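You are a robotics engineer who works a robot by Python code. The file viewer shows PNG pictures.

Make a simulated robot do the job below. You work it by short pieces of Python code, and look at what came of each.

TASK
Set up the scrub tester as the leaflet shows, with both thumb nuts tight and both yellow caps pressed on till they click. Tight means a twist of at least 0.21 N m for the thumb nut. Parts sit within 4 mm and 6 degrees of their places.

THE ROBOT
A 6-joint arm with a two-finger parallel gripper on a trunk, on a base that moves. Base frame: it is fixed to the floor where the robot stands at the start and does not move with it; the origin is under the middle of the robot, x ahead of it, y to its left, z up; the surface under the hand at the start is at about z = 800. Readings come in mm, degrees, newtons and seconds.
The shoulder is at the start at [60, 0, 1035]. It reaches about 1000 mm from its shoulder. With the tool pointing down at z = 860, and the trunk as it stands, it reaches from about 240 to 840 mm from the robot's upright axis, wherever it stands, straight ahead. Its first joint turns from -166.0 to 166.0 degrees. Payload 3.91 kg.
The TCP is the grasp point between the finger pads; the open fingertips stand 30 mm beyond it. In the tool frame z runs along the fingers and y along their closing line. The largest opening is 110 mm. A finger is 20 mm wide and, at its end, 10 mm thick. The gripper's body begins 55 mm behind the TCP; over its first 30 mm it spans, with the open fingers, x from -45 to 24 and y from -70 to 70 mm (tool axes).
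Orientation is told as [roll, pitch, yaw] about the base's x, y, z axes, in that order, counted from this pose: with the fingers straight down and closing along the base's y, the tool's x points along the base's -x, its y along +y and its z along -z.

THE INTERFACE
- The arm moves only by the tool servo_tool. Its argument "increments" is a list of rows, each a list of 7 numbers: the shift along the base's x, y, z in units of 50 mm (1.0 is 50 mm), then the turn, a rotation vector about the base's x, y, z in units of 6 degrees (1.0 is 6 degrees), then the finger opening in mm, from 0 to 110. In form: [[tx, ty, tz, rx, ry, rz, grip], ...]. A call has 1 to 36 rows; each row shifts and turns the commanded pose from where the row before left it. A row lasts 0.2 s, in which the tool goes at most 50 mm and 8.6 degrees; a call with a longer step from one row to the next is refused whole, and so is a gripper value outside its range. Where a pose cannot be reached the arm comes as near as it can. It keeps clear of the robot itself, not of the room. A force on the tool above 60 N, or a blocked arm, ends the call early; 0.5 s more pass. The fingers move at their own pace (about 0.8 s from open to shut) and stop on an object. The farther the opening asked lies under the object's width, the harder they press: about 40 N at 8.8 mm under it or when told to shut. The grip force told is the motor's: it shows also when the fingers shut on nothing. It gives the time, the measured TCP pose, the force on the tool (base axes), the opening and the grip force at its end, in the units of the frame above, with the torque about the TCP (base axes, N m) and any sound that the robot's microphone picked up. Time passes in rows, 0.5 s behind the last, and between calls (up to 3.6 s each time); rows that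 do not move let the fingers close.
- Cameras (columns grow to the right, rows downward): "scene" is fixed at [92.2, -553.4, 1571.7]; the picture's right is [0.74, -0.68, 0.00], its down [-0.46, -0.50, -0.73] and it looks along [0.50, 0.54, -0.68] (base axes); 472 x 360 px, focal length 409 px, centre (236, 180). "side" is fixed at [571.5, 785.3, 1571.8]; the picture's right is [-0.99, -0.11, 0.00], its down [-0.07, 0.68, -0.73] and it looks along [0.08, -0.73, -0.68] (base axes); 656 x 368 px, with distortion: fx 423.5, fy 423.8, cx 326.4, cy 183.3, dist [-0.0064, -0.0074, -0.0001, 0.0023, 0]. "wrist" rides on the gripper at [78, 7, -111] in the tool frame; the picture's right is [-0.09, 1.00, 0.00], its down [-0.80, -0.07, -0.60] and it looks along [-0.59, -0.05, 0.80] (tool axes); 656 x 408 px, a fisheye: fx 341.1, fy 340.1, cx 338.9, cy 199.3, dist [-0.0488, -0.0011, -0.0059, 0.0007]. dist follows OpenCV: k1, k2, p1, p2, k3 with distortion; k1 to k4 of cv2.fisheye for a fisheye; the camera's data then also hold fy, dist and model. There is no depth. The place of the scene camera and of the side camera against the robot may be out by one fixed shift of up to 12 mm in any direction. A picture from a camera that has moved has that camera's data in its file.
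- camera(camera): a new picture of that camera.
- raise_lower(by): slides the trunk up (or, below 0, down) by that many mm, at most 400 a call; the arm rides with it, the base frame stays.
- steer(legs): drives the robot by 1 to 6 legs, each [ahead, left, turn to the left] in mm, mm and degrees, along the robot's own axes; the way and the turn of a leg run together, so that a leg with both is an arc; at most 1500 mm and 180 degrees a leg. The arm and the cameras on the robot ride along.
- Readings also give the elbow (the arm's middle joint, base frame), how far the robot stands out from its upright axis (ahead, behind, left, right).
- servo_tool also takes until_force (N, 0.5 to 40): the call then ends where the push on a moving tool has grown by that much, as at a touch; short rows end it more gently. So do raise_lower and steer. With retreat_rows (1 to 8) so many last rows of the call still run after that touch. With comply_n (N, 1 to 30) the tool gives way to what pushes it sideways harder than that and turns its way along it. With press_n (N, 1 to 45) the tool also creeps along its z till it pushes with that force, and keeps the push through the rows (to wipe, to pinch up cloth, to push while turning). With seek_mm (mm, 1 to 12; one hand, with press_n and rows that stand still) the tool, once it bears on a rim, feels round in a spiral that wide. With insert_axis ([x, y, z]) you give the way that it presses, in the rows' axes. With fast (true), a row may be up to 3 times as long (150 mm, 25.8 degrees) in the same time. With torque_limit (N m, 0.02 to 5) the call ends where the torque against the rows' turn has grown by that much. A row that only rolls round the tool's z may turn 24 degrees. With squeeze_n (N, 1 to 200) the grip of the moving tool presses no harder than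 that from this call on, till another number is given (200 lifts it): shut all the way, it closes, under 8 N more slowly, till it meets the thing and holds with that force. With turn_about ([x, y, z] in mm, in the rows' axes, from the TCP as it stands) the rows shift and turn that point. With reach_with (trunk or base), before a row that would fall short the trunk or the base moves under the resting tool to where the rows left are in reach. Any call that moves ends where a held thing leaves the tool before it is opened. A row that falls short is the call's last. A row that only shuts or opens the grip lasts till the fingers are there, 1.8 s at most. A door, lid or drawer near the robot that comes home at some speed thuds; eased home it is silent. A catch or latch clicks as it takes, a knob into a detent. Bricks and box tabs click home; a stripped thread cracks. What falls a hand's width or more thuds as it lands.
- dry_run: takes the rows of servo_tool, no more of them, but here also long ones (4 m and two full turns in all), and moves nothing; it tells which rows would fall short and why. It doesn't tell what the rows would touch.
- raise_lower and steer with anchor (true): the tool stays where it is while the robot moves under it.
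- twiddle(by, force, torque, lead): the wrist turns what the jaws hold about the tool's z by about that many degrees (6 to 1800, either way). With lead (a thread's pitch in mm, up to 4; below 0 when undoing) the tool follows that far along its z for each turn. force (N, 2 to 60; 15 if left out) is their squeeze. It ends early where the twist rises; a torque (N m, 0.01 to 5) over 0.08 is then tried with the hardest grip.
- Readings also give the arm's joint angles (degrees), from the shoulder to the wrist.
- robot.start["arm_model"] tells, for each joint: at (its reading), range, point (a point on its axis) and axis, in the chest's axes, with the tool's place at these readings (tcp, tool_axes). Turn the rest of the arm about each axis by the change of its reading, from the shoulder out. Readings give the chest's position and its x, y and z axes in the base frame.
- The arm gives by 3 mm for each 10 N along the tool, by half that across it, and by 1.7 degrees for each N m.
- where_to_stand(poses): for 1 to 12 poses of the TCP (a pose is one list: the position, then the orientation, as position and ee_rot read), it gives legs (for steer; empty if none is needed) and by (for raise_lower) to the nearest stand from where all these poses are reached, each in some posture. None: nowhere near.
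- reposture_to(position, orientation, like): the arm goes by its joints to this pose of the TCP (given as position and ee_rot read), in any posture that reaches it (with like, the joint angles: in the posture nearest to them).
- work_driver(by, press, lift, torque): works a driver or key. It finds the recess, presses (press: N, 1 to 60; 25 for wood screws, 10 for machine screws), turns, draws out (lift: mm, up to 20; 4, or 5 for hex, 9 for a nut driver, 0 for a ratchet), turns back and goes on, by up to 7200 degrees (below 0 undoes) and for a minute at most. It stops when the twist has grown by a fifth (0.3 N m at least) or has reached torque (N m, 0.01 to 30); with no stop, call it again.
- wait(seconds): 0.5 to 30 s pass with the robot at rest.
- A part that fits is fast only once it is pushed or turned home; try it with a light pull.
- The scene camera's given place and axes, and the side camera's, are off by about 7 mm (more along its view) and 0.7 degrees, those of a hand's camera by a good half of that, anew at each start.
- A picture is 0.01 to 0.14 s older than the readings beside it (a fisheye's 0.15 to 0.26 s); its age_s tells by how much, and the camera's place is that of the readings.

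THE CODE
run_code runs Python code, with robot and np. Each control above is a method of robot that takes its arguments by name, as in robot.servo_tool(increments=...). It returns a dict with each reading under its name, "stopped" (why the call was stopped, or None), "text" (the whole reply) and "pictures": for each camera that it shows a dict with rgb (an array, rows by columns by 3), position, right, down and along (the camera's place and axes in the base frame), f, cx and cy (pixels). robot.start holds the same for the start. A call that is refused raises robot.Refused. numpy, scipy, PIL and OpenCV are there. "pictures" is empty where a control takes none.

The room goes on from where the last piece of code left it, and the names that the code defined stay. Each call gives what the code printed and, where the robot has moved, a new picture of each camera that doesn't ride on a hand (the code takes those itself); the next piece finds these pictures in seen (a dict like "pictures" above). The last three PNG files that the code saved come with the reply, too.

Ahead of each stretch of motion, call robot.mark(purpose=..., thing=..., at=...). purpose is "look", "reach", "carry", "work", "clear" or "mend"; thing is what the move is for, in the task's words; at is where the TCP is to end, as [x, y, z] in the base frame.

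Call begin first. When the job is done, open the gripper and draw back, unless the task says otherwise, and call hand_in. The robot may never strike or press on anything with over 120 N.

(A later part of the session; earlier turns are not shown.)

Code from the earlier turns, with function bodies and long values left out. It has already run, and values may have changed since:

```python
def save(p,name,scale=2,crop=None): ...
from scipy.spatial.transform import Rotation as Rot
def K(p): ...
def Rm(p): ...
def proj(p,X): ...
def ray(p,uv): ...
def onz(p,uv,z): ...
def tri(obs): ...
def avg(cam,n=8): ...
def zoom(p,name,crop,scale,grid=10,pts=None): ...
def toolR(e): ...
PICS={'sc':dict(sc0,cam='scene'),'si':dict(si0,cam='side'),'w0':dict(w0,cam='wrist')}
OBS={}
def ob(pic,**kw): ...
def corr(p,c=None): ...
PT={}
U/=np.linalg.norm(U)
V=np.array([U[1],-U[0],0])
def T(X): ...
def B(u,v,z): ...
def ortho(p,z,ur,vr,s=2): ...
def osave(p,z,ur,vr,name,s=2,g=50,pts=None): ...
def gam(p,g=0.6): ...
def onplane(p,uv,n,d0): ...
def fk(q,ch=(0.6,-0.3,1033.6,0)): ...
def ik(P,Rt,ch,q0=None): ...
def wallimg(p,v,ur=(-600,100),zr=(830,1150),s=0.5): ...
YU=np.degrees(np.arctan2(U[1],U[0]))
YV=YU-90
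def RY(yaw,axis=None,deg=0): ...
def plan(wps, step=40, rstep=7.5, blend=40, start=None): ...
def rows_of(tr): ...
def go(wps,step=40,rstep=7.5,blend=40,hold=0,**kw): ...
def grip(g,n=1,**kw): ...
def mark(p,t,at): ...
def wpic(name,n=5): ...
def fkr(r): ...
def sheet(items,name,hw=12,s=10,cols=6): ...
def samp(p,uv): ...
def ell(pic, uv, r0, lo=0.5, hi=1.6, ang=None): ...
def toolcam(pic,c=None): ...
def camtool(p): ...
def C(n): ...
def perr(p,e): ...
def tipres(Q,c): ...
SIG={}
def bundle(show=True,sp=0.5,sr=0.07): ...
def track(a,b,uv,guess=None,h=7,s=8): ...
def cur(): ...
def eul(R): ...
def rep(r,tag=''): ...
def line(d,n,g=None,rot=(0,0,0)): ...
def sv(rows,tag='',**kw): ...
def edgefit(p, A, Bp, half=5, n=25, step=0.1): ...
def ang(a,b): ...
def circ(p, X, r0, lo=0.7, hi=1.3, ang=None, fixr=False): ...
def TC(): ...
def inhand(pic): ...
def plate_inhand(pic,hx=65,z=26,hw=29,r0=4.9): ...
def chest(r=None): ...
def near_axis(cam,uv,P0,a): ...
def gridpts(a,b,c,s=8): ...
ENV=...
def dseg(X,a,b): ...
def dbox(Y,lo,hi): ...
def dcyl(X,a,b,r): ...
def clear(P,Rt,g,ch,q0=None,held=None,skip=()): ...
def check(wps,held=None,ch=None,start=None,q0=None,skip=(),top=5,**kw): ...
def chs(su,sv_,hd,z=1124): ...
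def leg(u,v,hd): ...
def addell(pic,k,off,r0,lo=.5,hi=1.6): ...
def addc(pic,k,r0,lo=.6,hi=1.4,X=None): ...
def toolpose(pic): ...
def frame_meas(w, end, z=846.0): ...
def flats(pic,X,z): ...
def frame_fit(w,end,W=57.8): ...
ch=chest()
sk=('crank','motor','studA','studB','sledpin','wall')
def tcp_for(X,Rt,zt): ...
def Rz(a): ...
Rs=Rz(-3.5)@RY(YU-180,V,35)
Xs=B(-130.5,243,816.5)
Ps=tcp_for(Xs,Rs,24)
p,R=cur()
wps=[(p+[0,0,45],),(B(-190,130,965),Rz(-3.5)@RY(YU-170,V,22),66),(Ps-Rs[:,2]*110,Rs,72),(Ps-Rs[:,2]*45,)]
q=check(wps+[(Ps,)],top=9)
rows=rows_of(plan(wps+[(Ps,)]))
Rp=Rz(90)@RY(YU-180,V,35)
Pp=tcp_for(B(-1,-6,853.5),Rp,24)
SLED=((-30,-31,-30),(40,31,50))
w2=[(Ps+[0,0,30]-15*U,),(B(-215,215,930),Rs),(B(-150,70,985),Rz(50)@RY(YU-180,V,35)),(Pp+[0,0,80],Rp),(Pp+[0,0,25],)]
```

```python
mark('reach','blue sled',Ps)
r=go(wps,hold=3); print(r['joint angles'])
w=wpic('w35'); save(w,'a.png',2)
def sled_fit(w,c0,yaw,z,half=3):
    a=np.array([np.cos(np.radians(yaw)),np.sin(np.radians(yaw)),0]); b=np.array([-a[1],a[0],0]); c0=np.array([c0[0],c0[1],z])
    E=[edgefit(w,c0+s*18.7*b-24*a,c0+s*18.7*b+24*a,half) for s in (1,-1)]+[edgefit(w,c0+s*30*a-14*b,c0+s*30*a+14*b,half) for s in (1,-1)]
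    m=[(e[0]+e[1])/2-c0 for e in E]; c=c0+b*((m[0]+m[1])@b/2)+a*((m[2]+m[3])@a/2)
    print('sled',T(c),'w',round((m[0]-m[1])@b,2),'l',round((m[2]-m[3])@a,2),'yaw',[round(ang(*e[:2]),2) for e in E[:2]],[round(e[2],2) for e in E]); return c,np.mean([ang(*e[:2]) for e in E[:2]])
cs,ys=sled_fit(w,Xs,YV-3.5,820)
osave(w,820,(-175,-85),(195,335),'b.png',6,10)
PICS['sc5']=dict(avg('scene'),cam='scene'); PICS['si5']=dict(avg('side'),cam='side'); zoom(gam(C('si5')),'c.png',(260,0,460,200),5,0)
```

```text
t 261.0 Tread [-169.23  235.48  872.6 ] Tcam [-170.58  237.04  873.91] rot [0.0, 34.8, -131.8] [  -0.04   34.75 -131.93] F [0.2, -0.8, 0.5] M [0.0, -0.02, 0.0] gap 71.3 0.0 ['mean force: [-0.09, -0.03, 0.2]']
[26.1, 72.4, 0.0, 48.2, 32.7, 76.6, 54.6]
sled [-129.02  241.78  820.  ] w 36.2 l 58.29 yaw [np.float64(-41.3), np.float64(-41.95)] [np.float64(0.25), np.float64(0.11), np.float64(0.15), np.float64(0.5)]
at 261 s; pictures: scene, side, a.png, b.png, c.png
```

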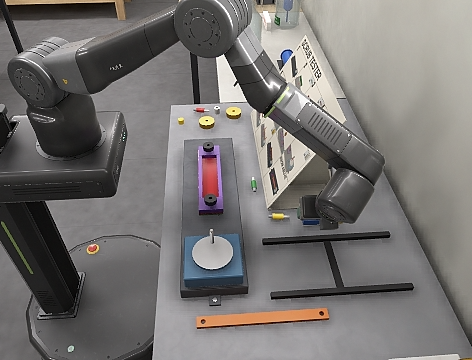

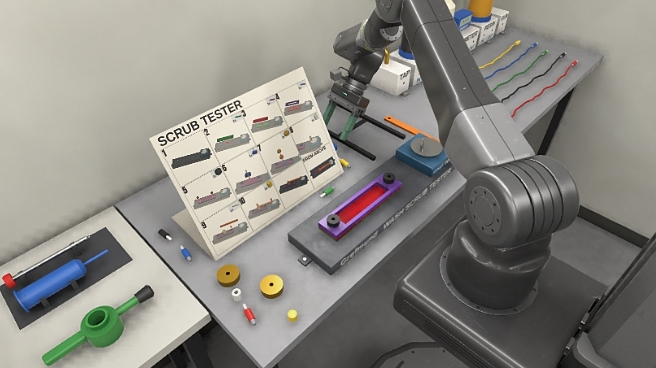

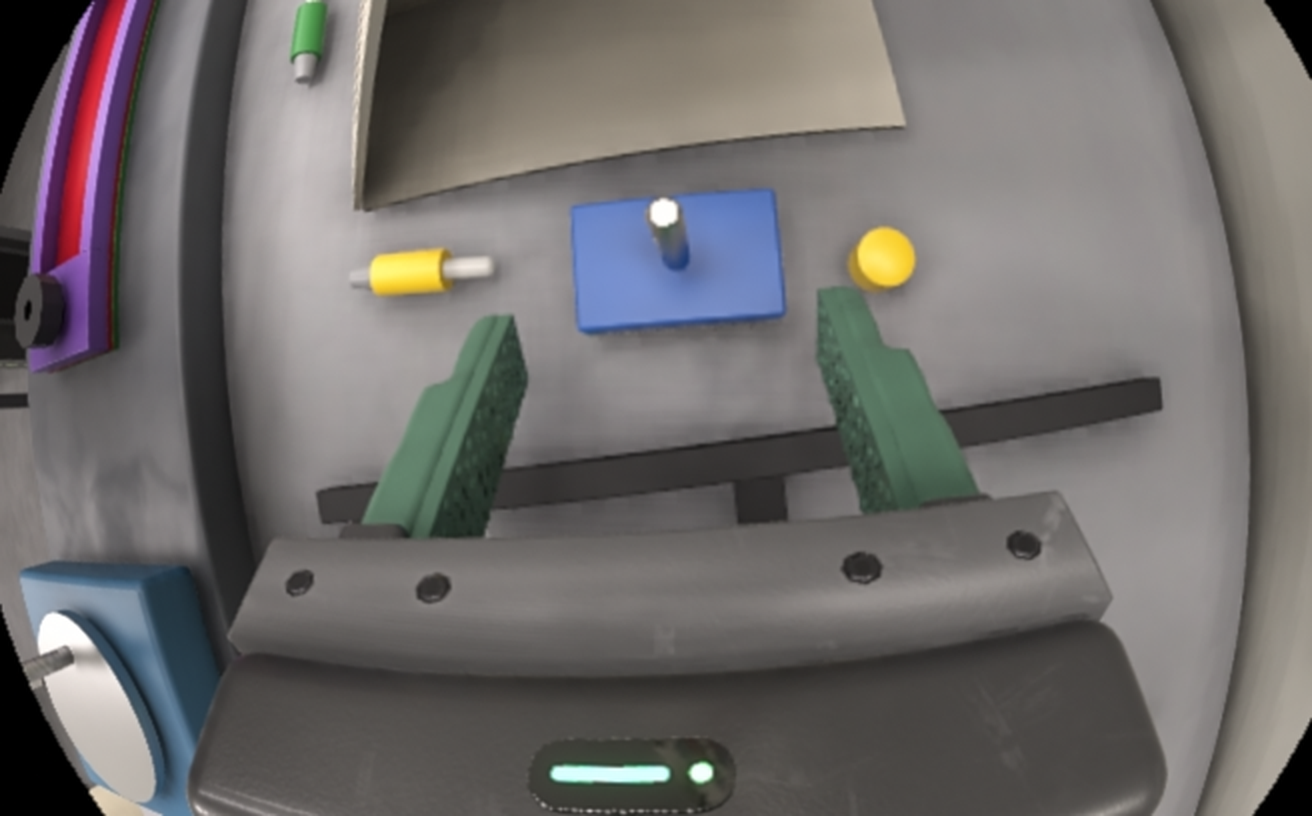

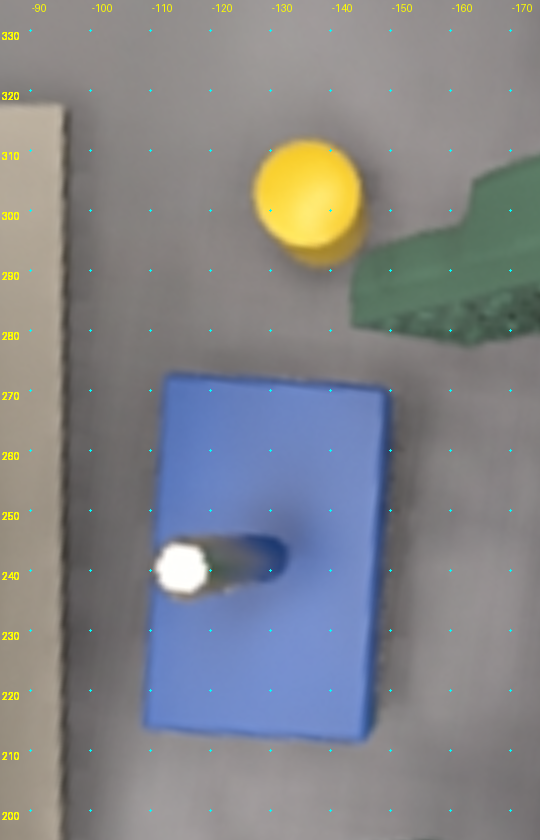

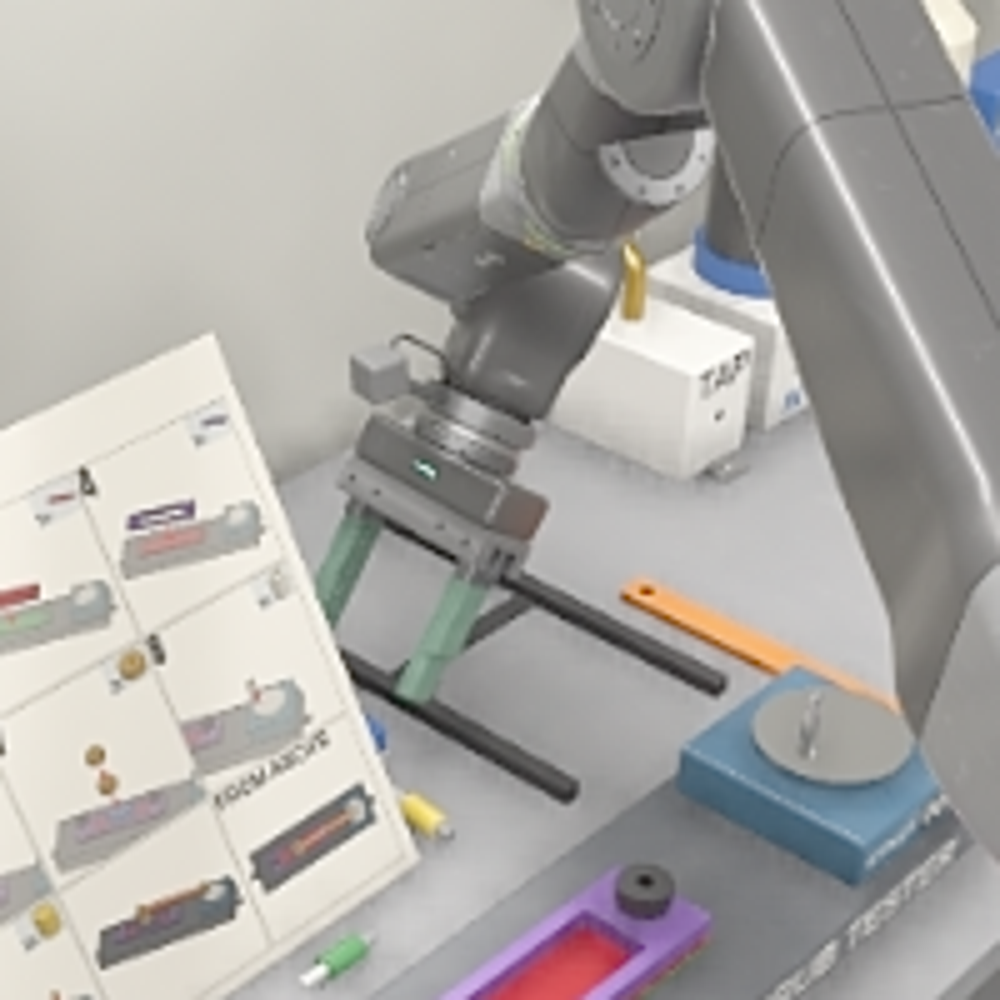

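```python
addc('w35','capA',9,.8,1.2,B(-135.5,305,814)); OBS[('w35','SP')]=ell('w35',(331.5,105.5),6.7,.7,1.3)[0]; SIG[('w35','SP')]=.4
Xs=cs-[0,0,3.5]; Ps=tcp_for(Xs,Rs,24)
r=go([(Ps,Rs,68)],step=16,hold=1)
r=grip(49)
assert r['finger_gap']>54
w=wpic('w36'); p,R=cur(); cs,ys=sled_fit(w,cs,ys,820); sled_t=R.T@(cs-p); sled_R=R.T@Rz(ys); print(sled_t)
mark('carry','blue sled',Pp)
Rp=Rz(YU-0.15)@sled_R.T; Pp=B(-1,-6,857)-Rp@sled_t; print(eul(Rp))
w2=[(p+[0,0,30]-15*U,),(B(-215,215,930),Rs),(B(-150,70,985),Rz(50)@RY(YU-180,V,35)),(Pp+[0,0,80],Rp),(Pp+[0,0,20],)]
check(w2,SLED,top=4,skip=('sledpin',))
r=go(w2,hold=3)
w=wpic('w37'); save(w,'a.png',2); p,R=cur(); X=p+R@sled_t; c2,y2=sled_fit(w,X,YU,X[2]); print(T(X))
osave(w,848.5,(-130,130),(-60,50),'b.png',5,10)
```

```text
w35 capA [-135.25  304.5   814.  ] 18.1 0.05
 t 262.5 Tread [-143.21  244.97  834.4 ] Tcam [-144.08  244.25  836.09] rot [0.0, 34.8, -131.9] [   0.05   34.93 -131.94] F [0.0, -0.1, 0.1] M [0.02, 0.01, 0.0] gap 68.5 0.0 []
grip t 263.2 Tread [-142.99  244.92  834.5 ] Tcam [-143.85  244.26  836.29] rot [0.0, 34.9, -131.8] [   0.05   34.96 -131.93] F [-0.6, 0.1, 0.4] M [-0.04, -0.03, -0.02] gap 59.3 39.6 ['mean force: [-0.12, -0.03, -0.15]']
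sled [-130.04  242.86  820.  ] w 36.09 l 62.44 yaw [np.float64(-41.62), np.float64(-41.91)] [np.float64(0.07), np.float64(0.12), np.float64(0.1), np.float64(1.04)]
[ 1.89 -2.27 21.2 ]
[  0.05  34.96 -38.72]
n 37 ikerr 0.0 q end [-2. 57.  0. 94.  1. 64.  1.] qmin [-2. 49.  0. 48.  1. 64.  1.] qmax [30. 76.  0. 94. 34. 88. 55.]
   [(('leaf', 'cam'), (23, 0)), (('leaf', 'held'), (38, 4)), (('nutA', 'held'), (41, 29)), (('nutB', 'fing'), (43, 36))]
 t 267.7 Tread [  3.27   7.5  892.5 ] Tcam [  4.58   7.86 893.78] rot [0.1, 35.1, -38.6] [  0.16  35.25 -38.45] F [-0.2, -0.3, -1.3] M [-0.03, -0.01, -0.02] gap 59.3 40.2 ['mean force: [-0.08, 0.01, -1.11]']
sled [  4.56  -5.82 877.55] w 37.69 l 58.9 yaw [np.float64(52.2), np.float64(51.9)] [np.float64(0.22), np.float64(0.47), np.float64(0.18), np.float64(0.26)]
[  2.39  -5.92 877.55]
at 268 s; pictures: scene, side, a.png, b.png
```

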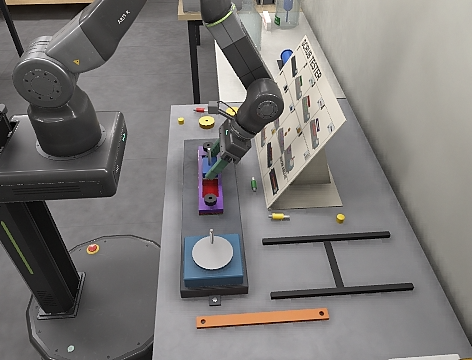

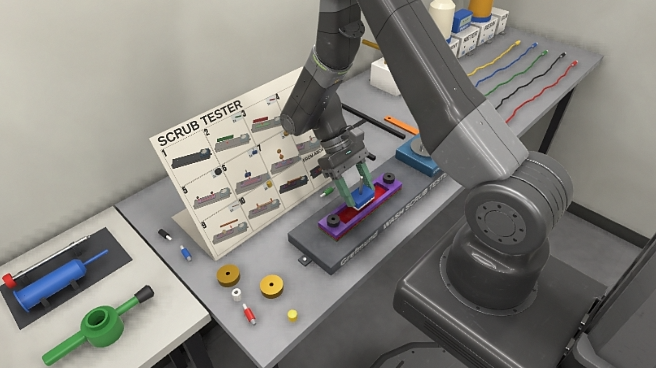

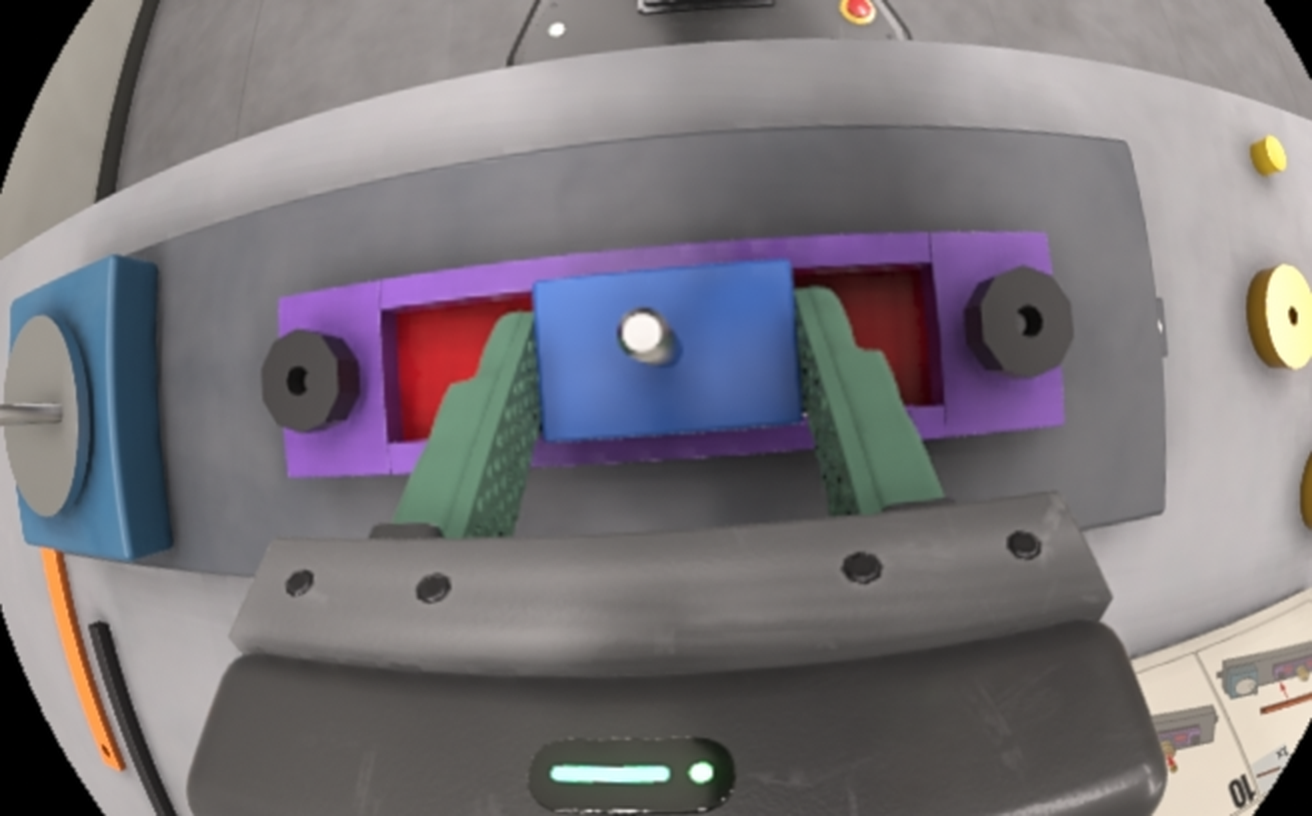

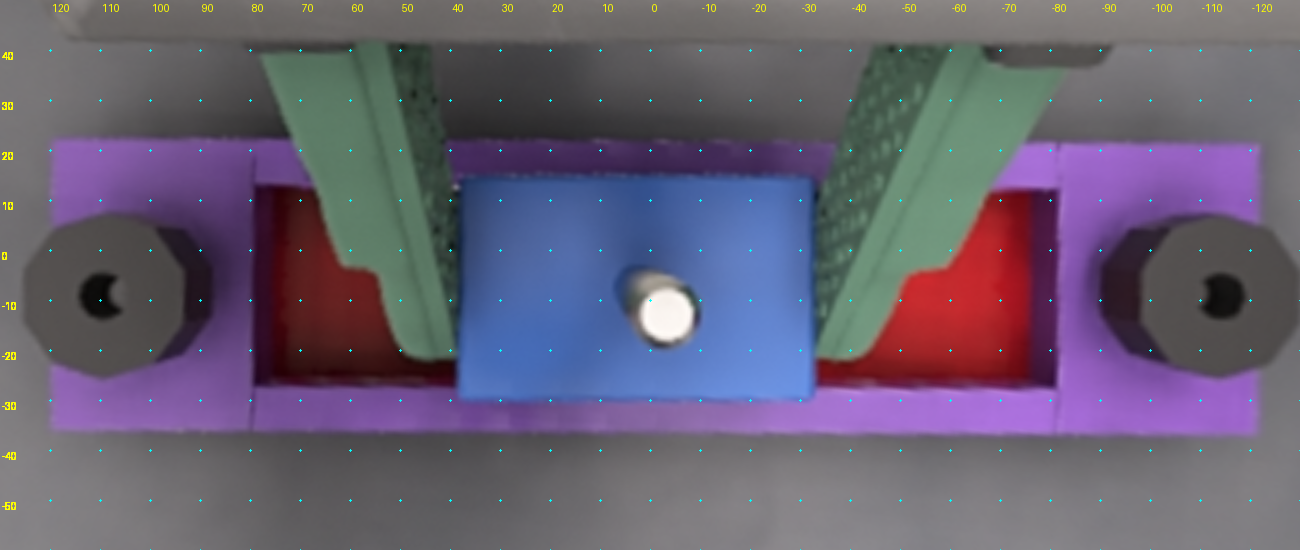

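```python
O1=onz(C('sc'),OBS[('sc','O1')],PT['O2'][2]); print('link',T(O1),T(PT['O2']),np.linalg.norm(O1-PT['O2']),'crank',T(PT['CP']),T(PT['CPb']))
print([ell(k,(320.5,165),10,.7,1.3)[0] for k in ('w36','w37')])
def window_fit(w,z=848.5):
    m=lambda e:T((e[0]+e[1])/2)
    eA=[edgefit(w,B(-120,v,z),B(-85,v,z),3) for v in (22.3,-35.7)]; eB=[edgefit(w,B(82,v,z),B(116,v,z),3) for v in (23,-35)]
    eu=[edgefit(w,B(u,-22,z),B(u,9,z),2.2) for u in (-81.4,79)]
    vA=np.mean([m(e)[1] for e in eA]); vB=np.mean([m(e)[1] for e in eB]); c=np.array([np.mean([m(e)[0] for e in eu]),(vA+vB)/2]); y=YU-np.degrees((vB-vA)/201)
    print('window',c,round(y,2),'len',round(m(eu[1])[0]-m(eu[0])[0],1),[round(e[2],2) for e in eA+eB+eu]); return c,y
cw,yw=window_fit(w); d=(cw[0]-T(c2)[0])*U+(cw[1]-T(c2)[1])*V
r=sv(line(d+[0,0,-5],2,rot=(0,0,yw-y2))+line([0,0,0],2))
w=wpic('w38'); p,R=cur(); X=p+R@sled_t; c2,y2=sled_fit(w,X+2*U,YU,X[2],2); cw,yw=window_fit(w); e=cw-T(c2)[:2]; print(e,yw-y2)
osave(w,852,(-130,130),(-60,50),'b.png',5,10)
```

```text
link [-378.58  -31.84  806.23] [-378.79  203.26  806.23] 235.099883731985 crank [-235.18   -6.85  909.98] [-236.92   -7.93  869.96]
[array([320.44, 165.86]), array([320.41, 165.87])]
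window [-0.98 -7.31] 51.35 len 161.0 [np.float64(0.13), np.float64(0.1), np.float64(0.11), np.float64(0.09), np.float64(0.16), np.float64(0.11)]
 t 268.6 Tread [ -2.36   8.13 887.  ] Tcam [ -1.98   7.26 887.89] rot [0.0, 35.3, -39.1] [  0.07  35.4  -39.15] F [-0.1, -0.3, -1.1] M [-0.05, -0.03, -0.01] gap 59.3 39.3 ['mean force: [0.16, -0.13, -0.58]']
sled [ -1.49  -6.35 871.7 ] w 37.95 l 59.5 yaw [np.float64(51.55), np.float64(50.65)] [np.float64(0.18), np.float64(0.31), np.float64(0.99), np.float64(0.16)]
window [-1.52 -6.47] 51.27 len 160.5 [np.float64(0.12), np.float64(0.07), np.float64(0.14), np.float64(0.05), np.float64(0.15), np.float64(0.15)]
[-0.04 -0.12] 0.1747190483293295
at 269 s; pictures: scene, side, b.png
```

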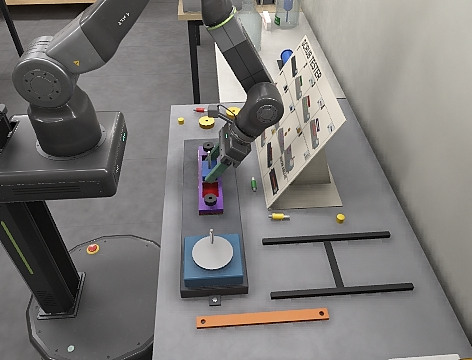

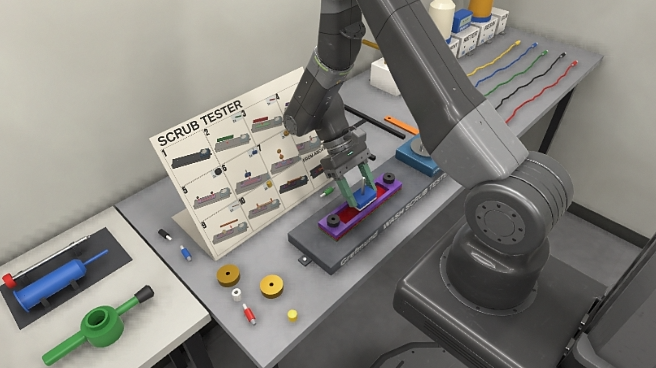

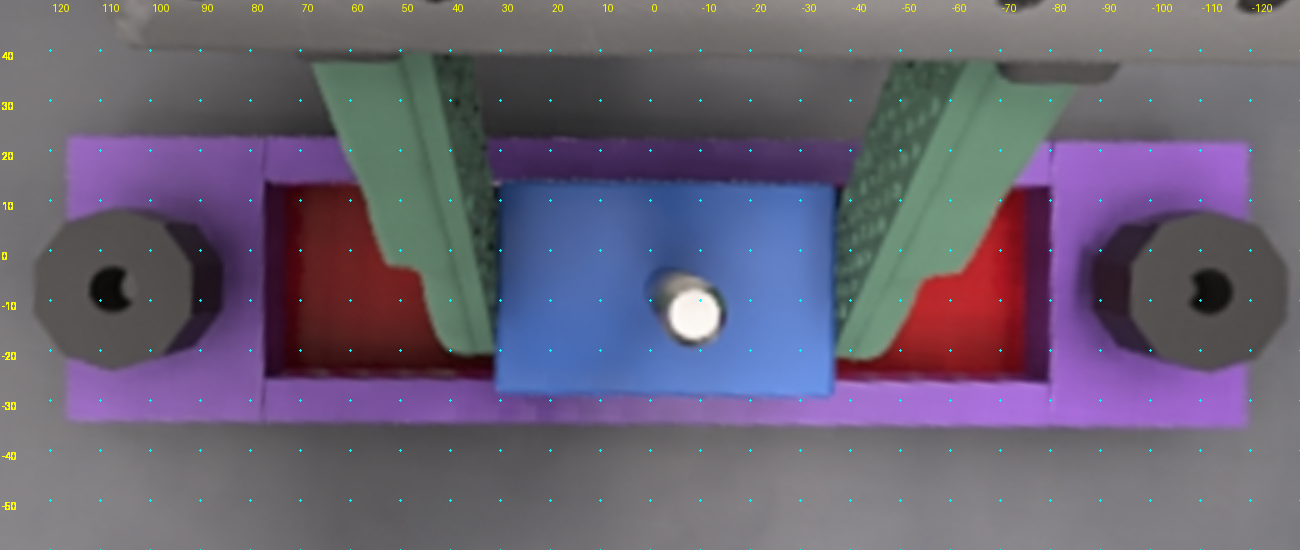

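```python
r=sv(line([0,0,-20],10),until_force=4)
r=rep(robot.wait(seconds=0.5))
w=wpic('w39'); p,R=cur(); X=p+R@sled_t; c2,y2=sled_fit(w,X+2*U,YU,X[2],1.5); cw,yw=window_fit(w); print(cw-T(c2)[:2],ell('w39',(320.5,165),10,.7,1.3)[0])
save(w,'a.png',2)
```

```text
t 270.9 Tread [ -3.94   5.18 872.8 ] Tcam [ -3.65   6.88 873.49] rot [0.0, 35.2, -39.1] [  0.04  35.25 -39.11] F [0.6, -0.8, -1.0] M [-0.03, -0.02, 0.05] gap 59.3 40.3 ["stopped in row 9: the force on the tool changed by as much as was asked; the commanded pose now lies on the row's line, as far along as the tool got"]
 t 271.4 Tread [ -3.94   5.18 872.9 ] Tcam [ -3.66   6.88 873.59] rot [0.1, 35.2, -39.1] [  0.07  35.21 -39.08] F [0.4, -0.3, -1.1] M [-0.05, -0.06, 0.02] gap 59.3 39.6 ['mean force: [0.39, -0.55, -0.66]']
sled [ -3.5   -6.68 857.36] w 37.91 l 58.8 yaw [np.float64(51.56), np.float64(51.29)] [np.float64(0.21), np.float64(0.22), np.float64(0.21), np.float64(0.18)]
window [-1.27 -6.01] 51.27 len 160.0 [np.float64(0.08), np.float64(0.1), np.float64(0.09), np.float64(0.13), np.float64(0.13), np.float64(0.14)]
[2.23 0.67] [320.45 165.87]
at 271 s; pictures: scene, side, a.png
```

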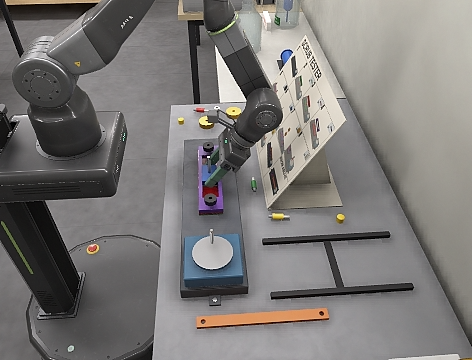

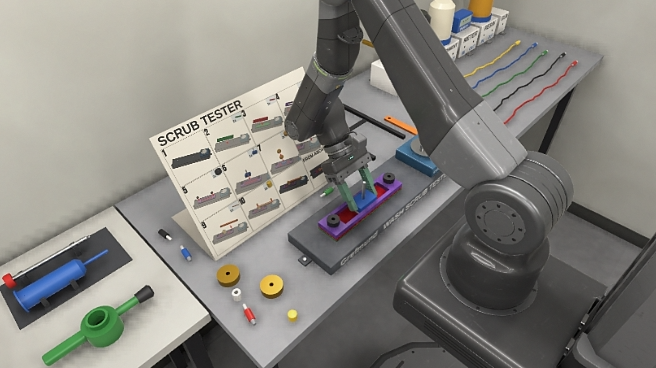

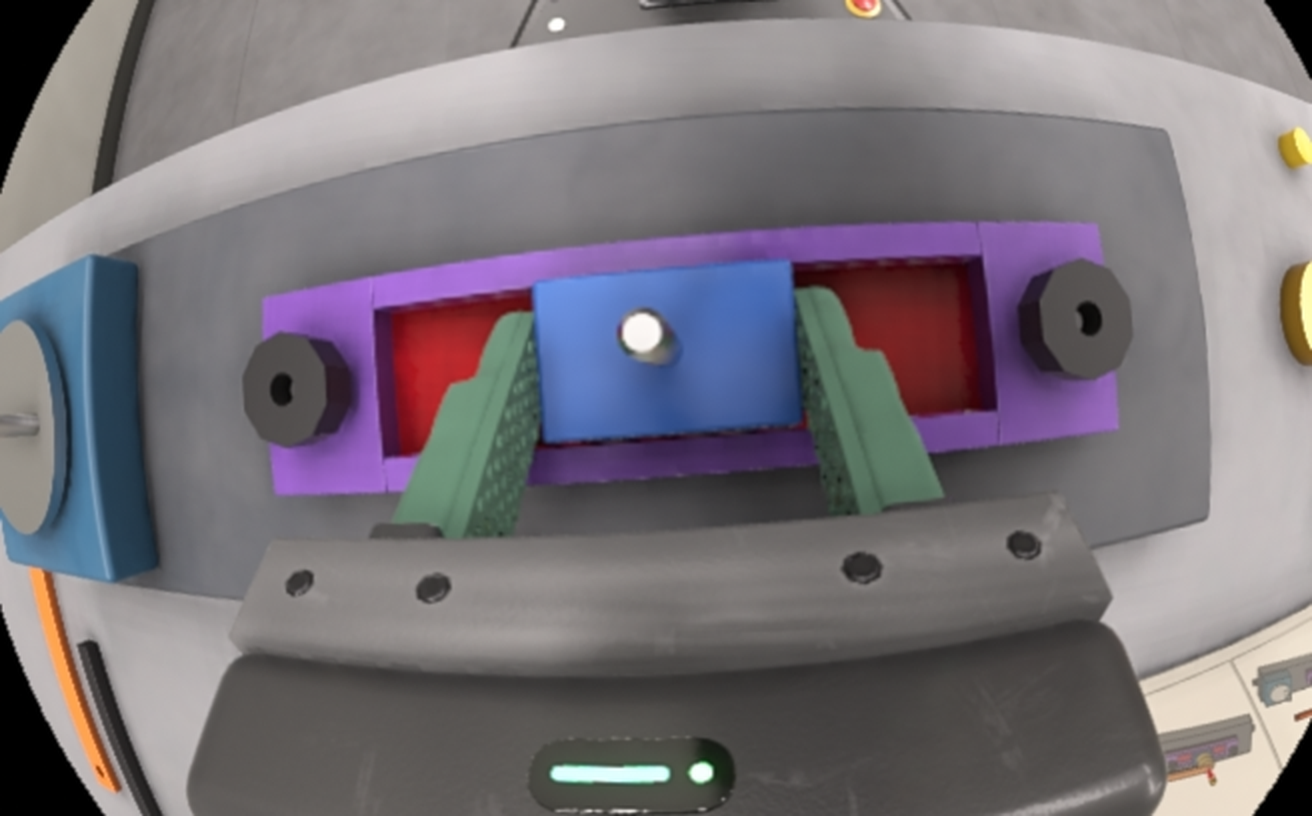

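```python
r=sv(line(2.0*U+0.4*V,2)+line([0,0,0],2))
w=wpic('w40'); p,R=cur(); X=p+R@sled_t; c2,y2=sled_fit(w,X+2*U,YU,X[2],1.5); cw,yw=window_fit(w); print(cw-T(c2)[:2])
cp=circ(w,c2+[0,0,51],3.2,.6,1.4); print(T(cp[0]),cp[1:])
sheet([(pic,k,proj(C(pic),PT[k])[0]) for pic in ('w35','w37','w38','w40') for k in ('CPb',)]+[('w35','capA',OBS[('w35','capA')]),('w35','SP',OBS[('w35','SP')])],'a.png',hw=20,s=6)
```

```text
t 272.3 Tread [ -0.19   6.04 871.9 ] Tcam [ -0.28   7.48 874.3 ] rot [0.0, 35.3, -39.1] [ -0.01  35.29 -39.05] F [-0.2, 0.1, -0.1] M [0.02, -0.01, 0.01] gap 59.3 40.2 ['mean force: [-0.37, 0.11, 0.36]']
sled [ -0.19  -6.04 858.08] w 37.78 l 58.82 yaw [np.float64(51.62), np.float64(50.97)] [np.float64(0.27), np.float64(0.29), np.float64(0.21), np.float64(0.16)]
window [-0.45 -5.68] 51.36 len 160.7 [np.float64(0.11), np.float64(0.11), np.float64(0.16), np.float64(0.13), np.float64(0.14), np.float64(0.14)]
[-0.27  0.37]
[ -0.4   -6.06 909.08] (np.float64(5.897195332708307), np.float64(0.02876458000202975))
at 272 s; pictures: scene, side, a.png
```

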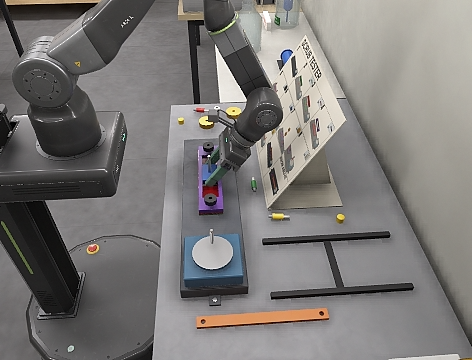

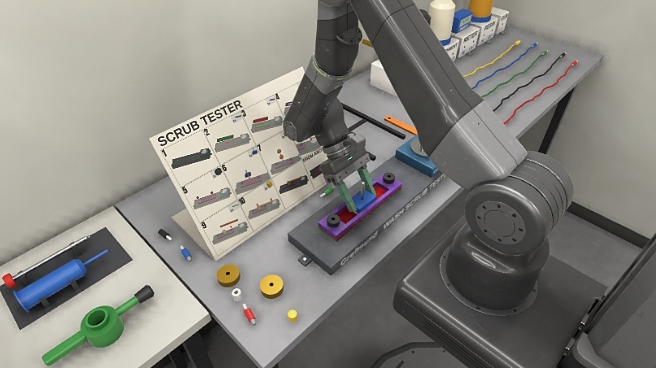

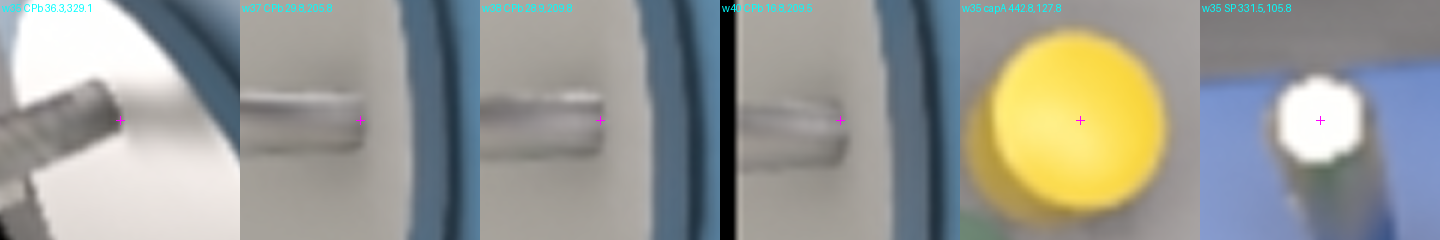

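```python
mark('clear','blue sled',B(0,20,960))
r=grip(70,3)
w=wpic('w41')
PT['NA']=B(-101,-6.7,865.7); PT['NB']=B(98.6,-6,865.7)
for pic in ('w37','w38','w39','w40','w41','w34'): addc(pic,'NA',4.1,.5,1.5)
for pic in ('w37','w38','w39','w40','w41','w29'): addc(pic,'NB',4.1,.5,1.5)
cp=circ(w,cp[0]*[1,1,0]+[0,0,908],3.1,.6,1.4); print(T(cp[0]),cp[1:]); OBS[('w41','PIN')]=proj(w,cp[0])[0]
mark('reach','brass weight',PT['W1']+[0,0,18])
p,R=cur(); wps=[(p+[0,0,85]+8*V,),(B(275,-8,935),RY(YV),64),(PT['W1']*[1,1,0]+[0,0,858],)]
ENV['sledpin']=gridpts((-4,-6,857),(2,-6,857),(-4,-6,908),4)
check(wps+[(PT['W1']*[1,1,0]+[0,0,833],)],top=5)
r=go(wps,hold=3); print(r['joint angles'])
w=wpic('w42'); save(w,'a.png',2); cW=addc('w42','W1',4.3,.5,1.5); addc('w42','SPC',4.3,.5,1.5)
sheet([(p_,k,uv) for (p_,k),uv in OBS.items() if k in('NA','NB') or p_=='w42'],'b.png',hw=15,s=7,cols=7)
```

```text
grip t 273.5 Tread [ -0.1    5.83 871.8 ] Tcam [ -0.25   7.22 874.1 ] rot [0.0, 35.3, -39.1] [ -0.    35.34 -39.06] F [-0.3, 0.2, 0.0] M [0.03, -0.01, 0.0] gap 70.4 0.1 ['mean force: [-0.17, 0.21, 0.57]']
w37 NA [-102.18   -8.01  865.7 ] 8.35 0.07
w38 NA [-102.44   -7.33  865.7 ] 8.25 0.09
w39 NA [-101.77   -6.84  865.7 ] 8.36 0.05
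w40 NA [-101.61   -6.39  865.7 ] 8.35 0.05
w41 NA [-102.19   -7.13  865.7 ] 8.33 0.05
w34 NA [-101.32   -6.01  865.7 ] 8.29 0.07
w37 NB [100.51  -7.94 865.7 ] 8.34 0.08
w38 NB [ 99.75  -6.93 865.7 ] 8.21 0.1
w39 NB [ 99.65  -6.5  865.7 ] 8.39 0.06
w40 NB [100.93  -6.28 865.7 ] 8.46 0.06
w41 NB [100.51  -7.08 865.7 ] 8.32 0.07
w29 NB [ 97.96  -6.18 865.7 ] 8.33 0.05
[ -0.53  -6.7  908.  ] (np.float64(5.9284985631927904), np.float64(0.025429640437212075))
n 26 ikerr 0.0 q end [-44.  58.   0. 104.   0.  18.  44.] qmin [-44.  41.   0.  93.   0.  18.   1.] qmax [ -1.  59.   0. 108.   8.  72.  44.]
   [(('sledpin', 'fing'), (-8, 1)), (('nutB', 'fing'), (34, 1)), (('sledpin', 'body'), (36, 0)), (('nutA', 'fing'), (37, 2)), (('sledpin', 'box'), (63, 0))]
 t 277.5 Tread [288.59  -8.76 857.  ] Tcam [288.65  -7.96 857.95] rot [0.2, -0.2, -38.7] [  0.23   0.09 -38.75] F [-0.3, -0.3, -0.7] M [0.0, 0.01, 0.03] gap 64.2 0.0 ['mean force: [0.18, 0.16, -0.14]']
[-44.2, 53.8, 0.0, 105.2, 0.3, 20.8, 44.3]
w42 W1 [285.94  -7.69 814.43] 8.87 0.05
w42 SPC [352.49  28.49 818.58] 9.88 0.93
at 278 s; pictures: scene, side, a.png, b.png
```

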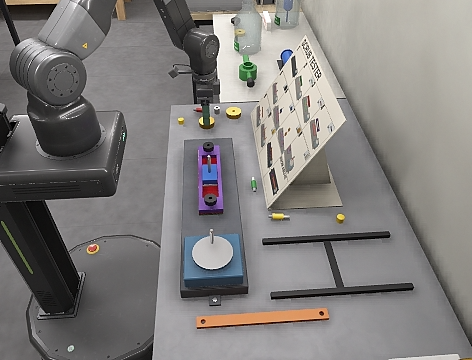

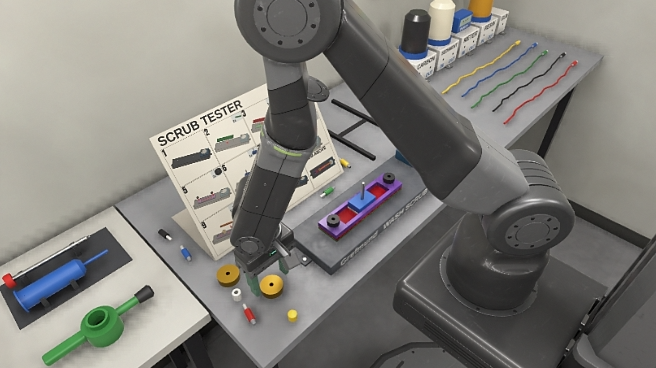

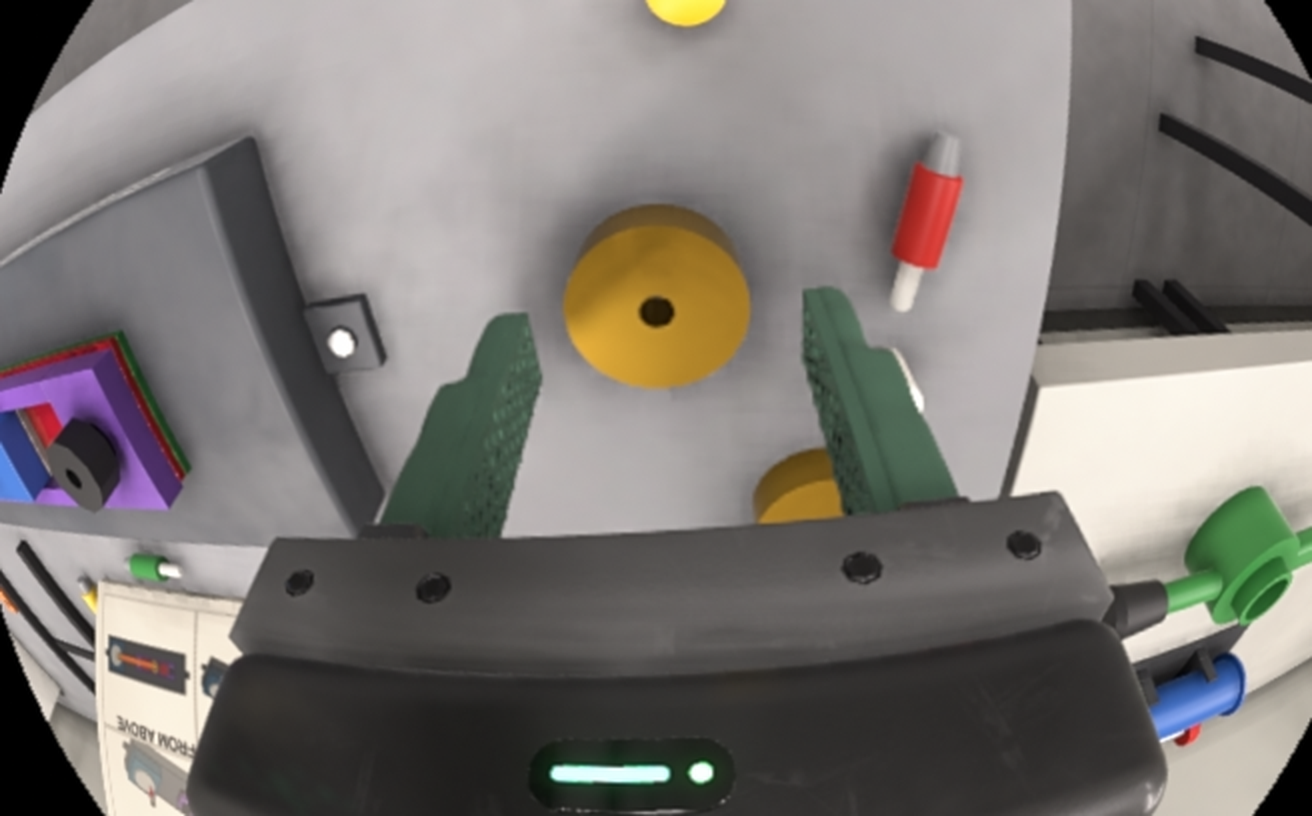

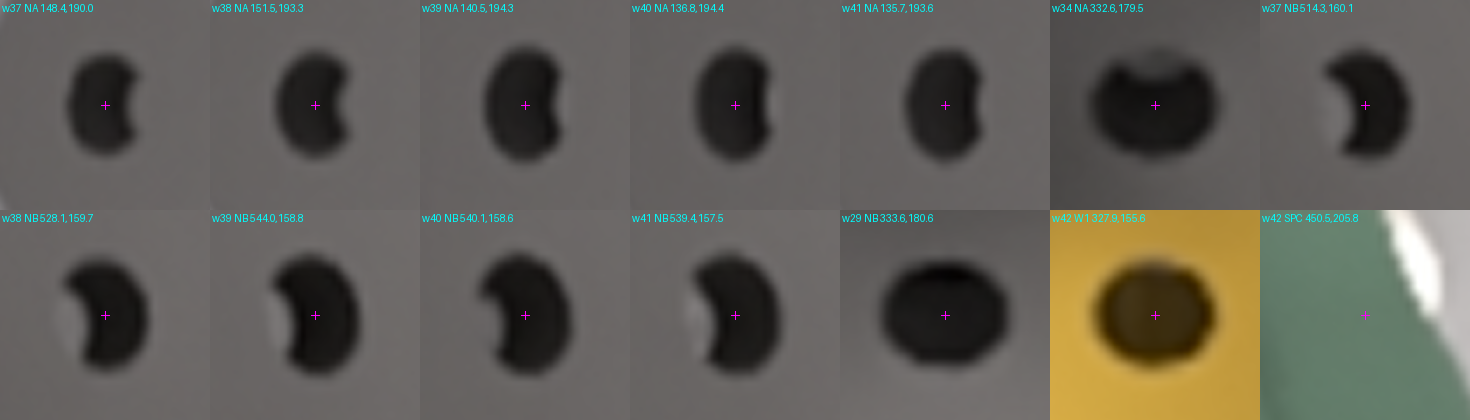

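```python
del OBS[('w42','SPC')]
def nuts_fit(w):
    z=867.3
    for i in range(2):
        a=circ(w,B(-101,-6.7,z),4.1,.5,1.5)[0]; b=circ(w,B(99,-6,z),4.1,.5,1.5)[0]; L=np.linalg.norm(a-b)
        if i==0: z=(w['position'][2]-(w['position'][2]-z)*200/L)*.7+.3*z
    print('nuts mid',T((a+b)/2),round(L,2),round(ang(a,b),2)); return (a+b)/2,a,b
m41,_,_=nuts_fit(C('w41')); PINrel=onz(C('w41'),OBS[('w41','PIN')],m41[2]+40.5)-m41; print(PINrel@U,PINrel@V)
gp=cW.copy(); gp[2]=833
r=go([(gp,RY(YV),60)],step=14,hold=1)
r=grip(38)
assert r['finger_gap']>43
p,R=cur(); zw=p[2]-814.4
mark('carry','brass weight',B(-1,-6,890))
wps=[(p+[0,0,70],),(B(170,-8,955),),(B(-1,-6.2,965),RY(YV)),(B(-1,-6.2,908+zw+15+5),)]
WGT=((-25,-25,18),(25,25,34)); check(wps,WGT,top=4)
r=go(wps,hold=3); print(r['joint angles'])
w=wpic('w43'); save(w,'a.png',2); q=inhand('w43'); wh=circ(q,[0,0,zw],4.3,.5,1.5); wo=circ(q,wh[0],24,.9,1.1,np.arange(125,236,4)); print(wh,wo)
m,_,_=nuts_fit(w); p,R=cur(); wb=wh[0]+[0,0,15]; e=m+PINrel-(p+R@wb); print('err',e@U,e@V,e[2])
```

```text
nuts mid [ -0.71  -6.98 867.54] 200.14 51.58
0.18490804599300664 0.28039324962467405
 t 278.8 Tread [284.89  -7.48 832.5 ] Tcam [284.19  -8.43 831.75] rot [0.1, -0.5, -38.3] [  0.05  -0.4  -38.28] F [1.0, 0.0, -0.7] M [-0.01, 0.0, -0.03] gap 61.3 0.0 []
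grip t 279.6 Tread [284.86  -7.84 832.6 ] Tcam [284.08  -8.78 831.91] rot [0.1, -0.4, -38.3] [  0.04  -0.38 -38.28] F [-0.3, 1.0, -0.4] M [0.06, -0.02, 0.01] gap 47.3 35.8 ['mean force: [-0.28, 0.03, -0.06]']
n 22 ikerr 0.0 q end [ -1.  37.   0. 117.   0.  26.   1.] qmin [-44.  34.   0. 105.  -1.  17.   1.] qmax [ -1.  58.   0. 118.   0.  29.  44.]
   [(('sledpin', 'held'), (4, 21)), (('sledpin', 'fing'), (8, 21)), (('nutB', 'held'), (56, 12)), (('nutB', 'fing'), (59, 11))]
 t 283.3 Tread [ -0.78  -8.55 945.  ] Tcam [ -0.23  -8.63 947.25] rot [-0.2, -0.4, -38.3] [ -0.2   -0.17 -38.26] F [0.2, -0.6, -2.6] M [-0.01, -0.03, 0.0] gap 47.3 35.8 ['mean force: [0.34, -0.01, -2.27]']
[-1.8, 36.8, 0.0, 117.5, -0.4, 25.4, 2.1]
(array([ 0.6 , -0.01, 17.51]), np.float64(8.860926322802765), np.float64(0.04317693754638796)) (array([ 0.82, -0.24, 17.51]), np.float64(48.242707762157764), np.float64(0.13680850037401626))
nuts mid [  0.37  -6.51 867.44] 200.08 51.58
err 0.9059706628028111 2.9052465415060387 -6.800918105493565
at 283 s; pictures: scene, side, a.png
```

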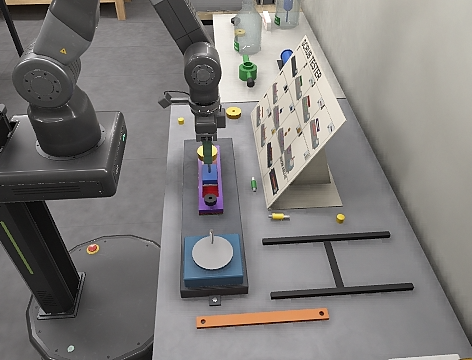

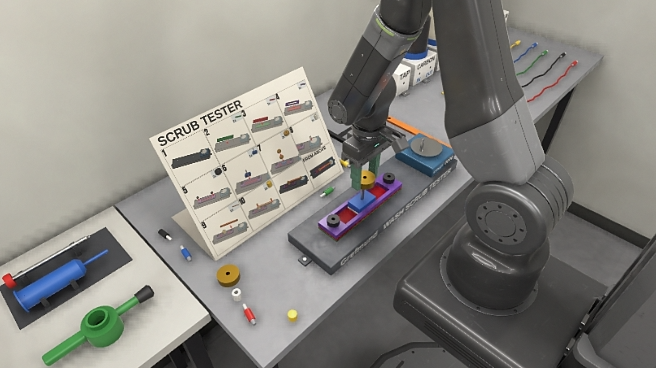

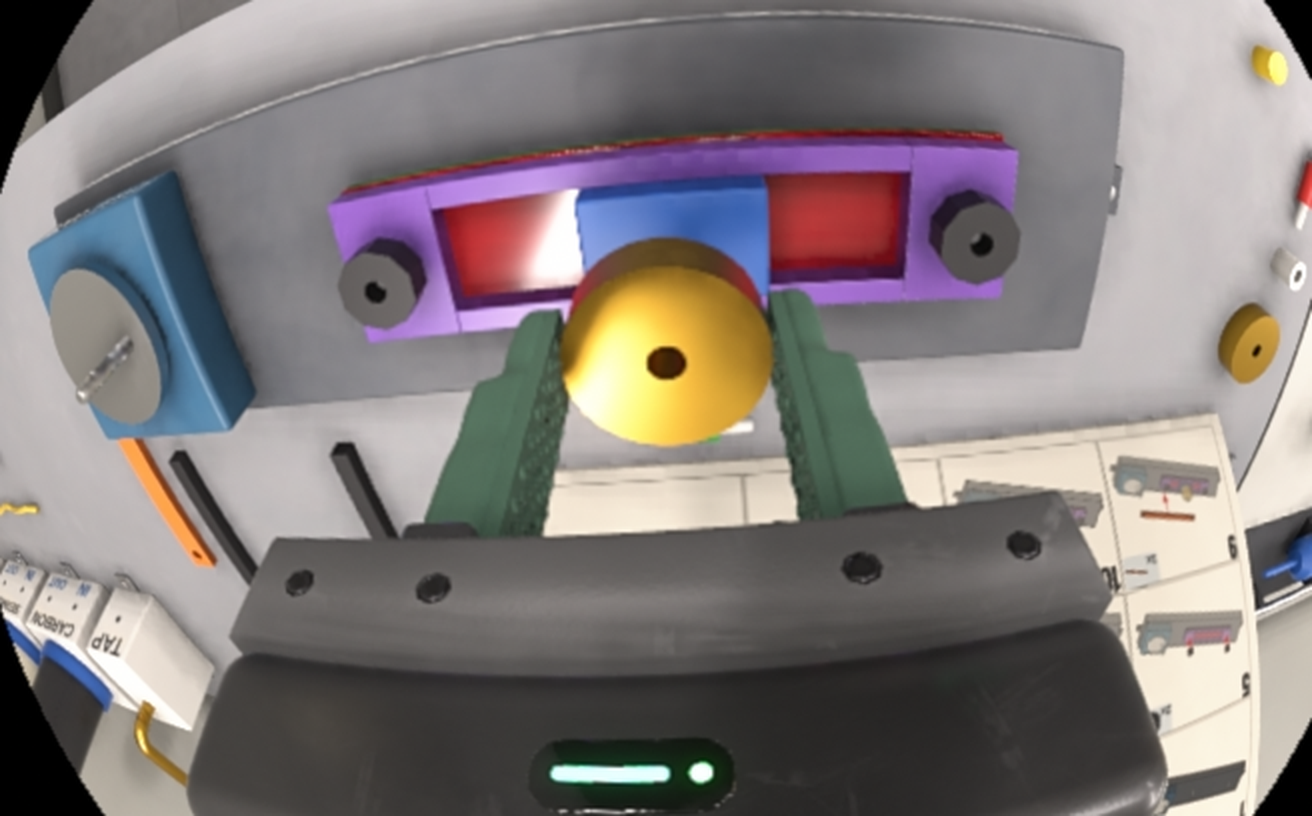

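```python
wb=np.array([.85,0,32.2])
def pin_err(name,tp):
    w=wpic(name); m,_,_=nuts_fit(w); p,R=cur(); e=m+PINrel-(p+R@tp); print('err',round(e@U,2),round(e@V,2),round(e[2],2)); return e
e=m+PINrel-(p+R@wb)
r=sv(line(e*[1,1,0]+[0,0,-3],2)+line([0,0,0],2))
e=pin_err('w44',wb)
if np.linalg.norm(e[:2])<1.5:
    r=sv(line(.7*e*[1,1,0]+[0,0,-.5],1)+line([0,0,-12],8)+line([0,0,0],2),until_force=3)
    e=pin_err('w45',wb); save(PICS['w45'],'a.png',2)
PICS['si7']=dict(avg('side'),cam='side'); zoom(gam(C('si7'),.8),'c.png',(325,160,405,230),12,0)
```

```text
t 284.2 Tread [  0.3   -3.16 940.9 ] Tcam [ -0.81  -4.25 942.52] rot [-0.1, -0.3, -38.3] [ -0.18  -0.15 -38.29] F [0.2, -0.4, -2.2] M [0.02, 0.03, -0.01] gap 47.3 36.0 ['mean force: [-0.27, -0.12, -2.22]']
nuts mid [ -2.51  -5.93 866.78] 199.75 51.48
err -1.42 -0.63 -3.04
at 284 s; pictures: scene, side, c.png
```

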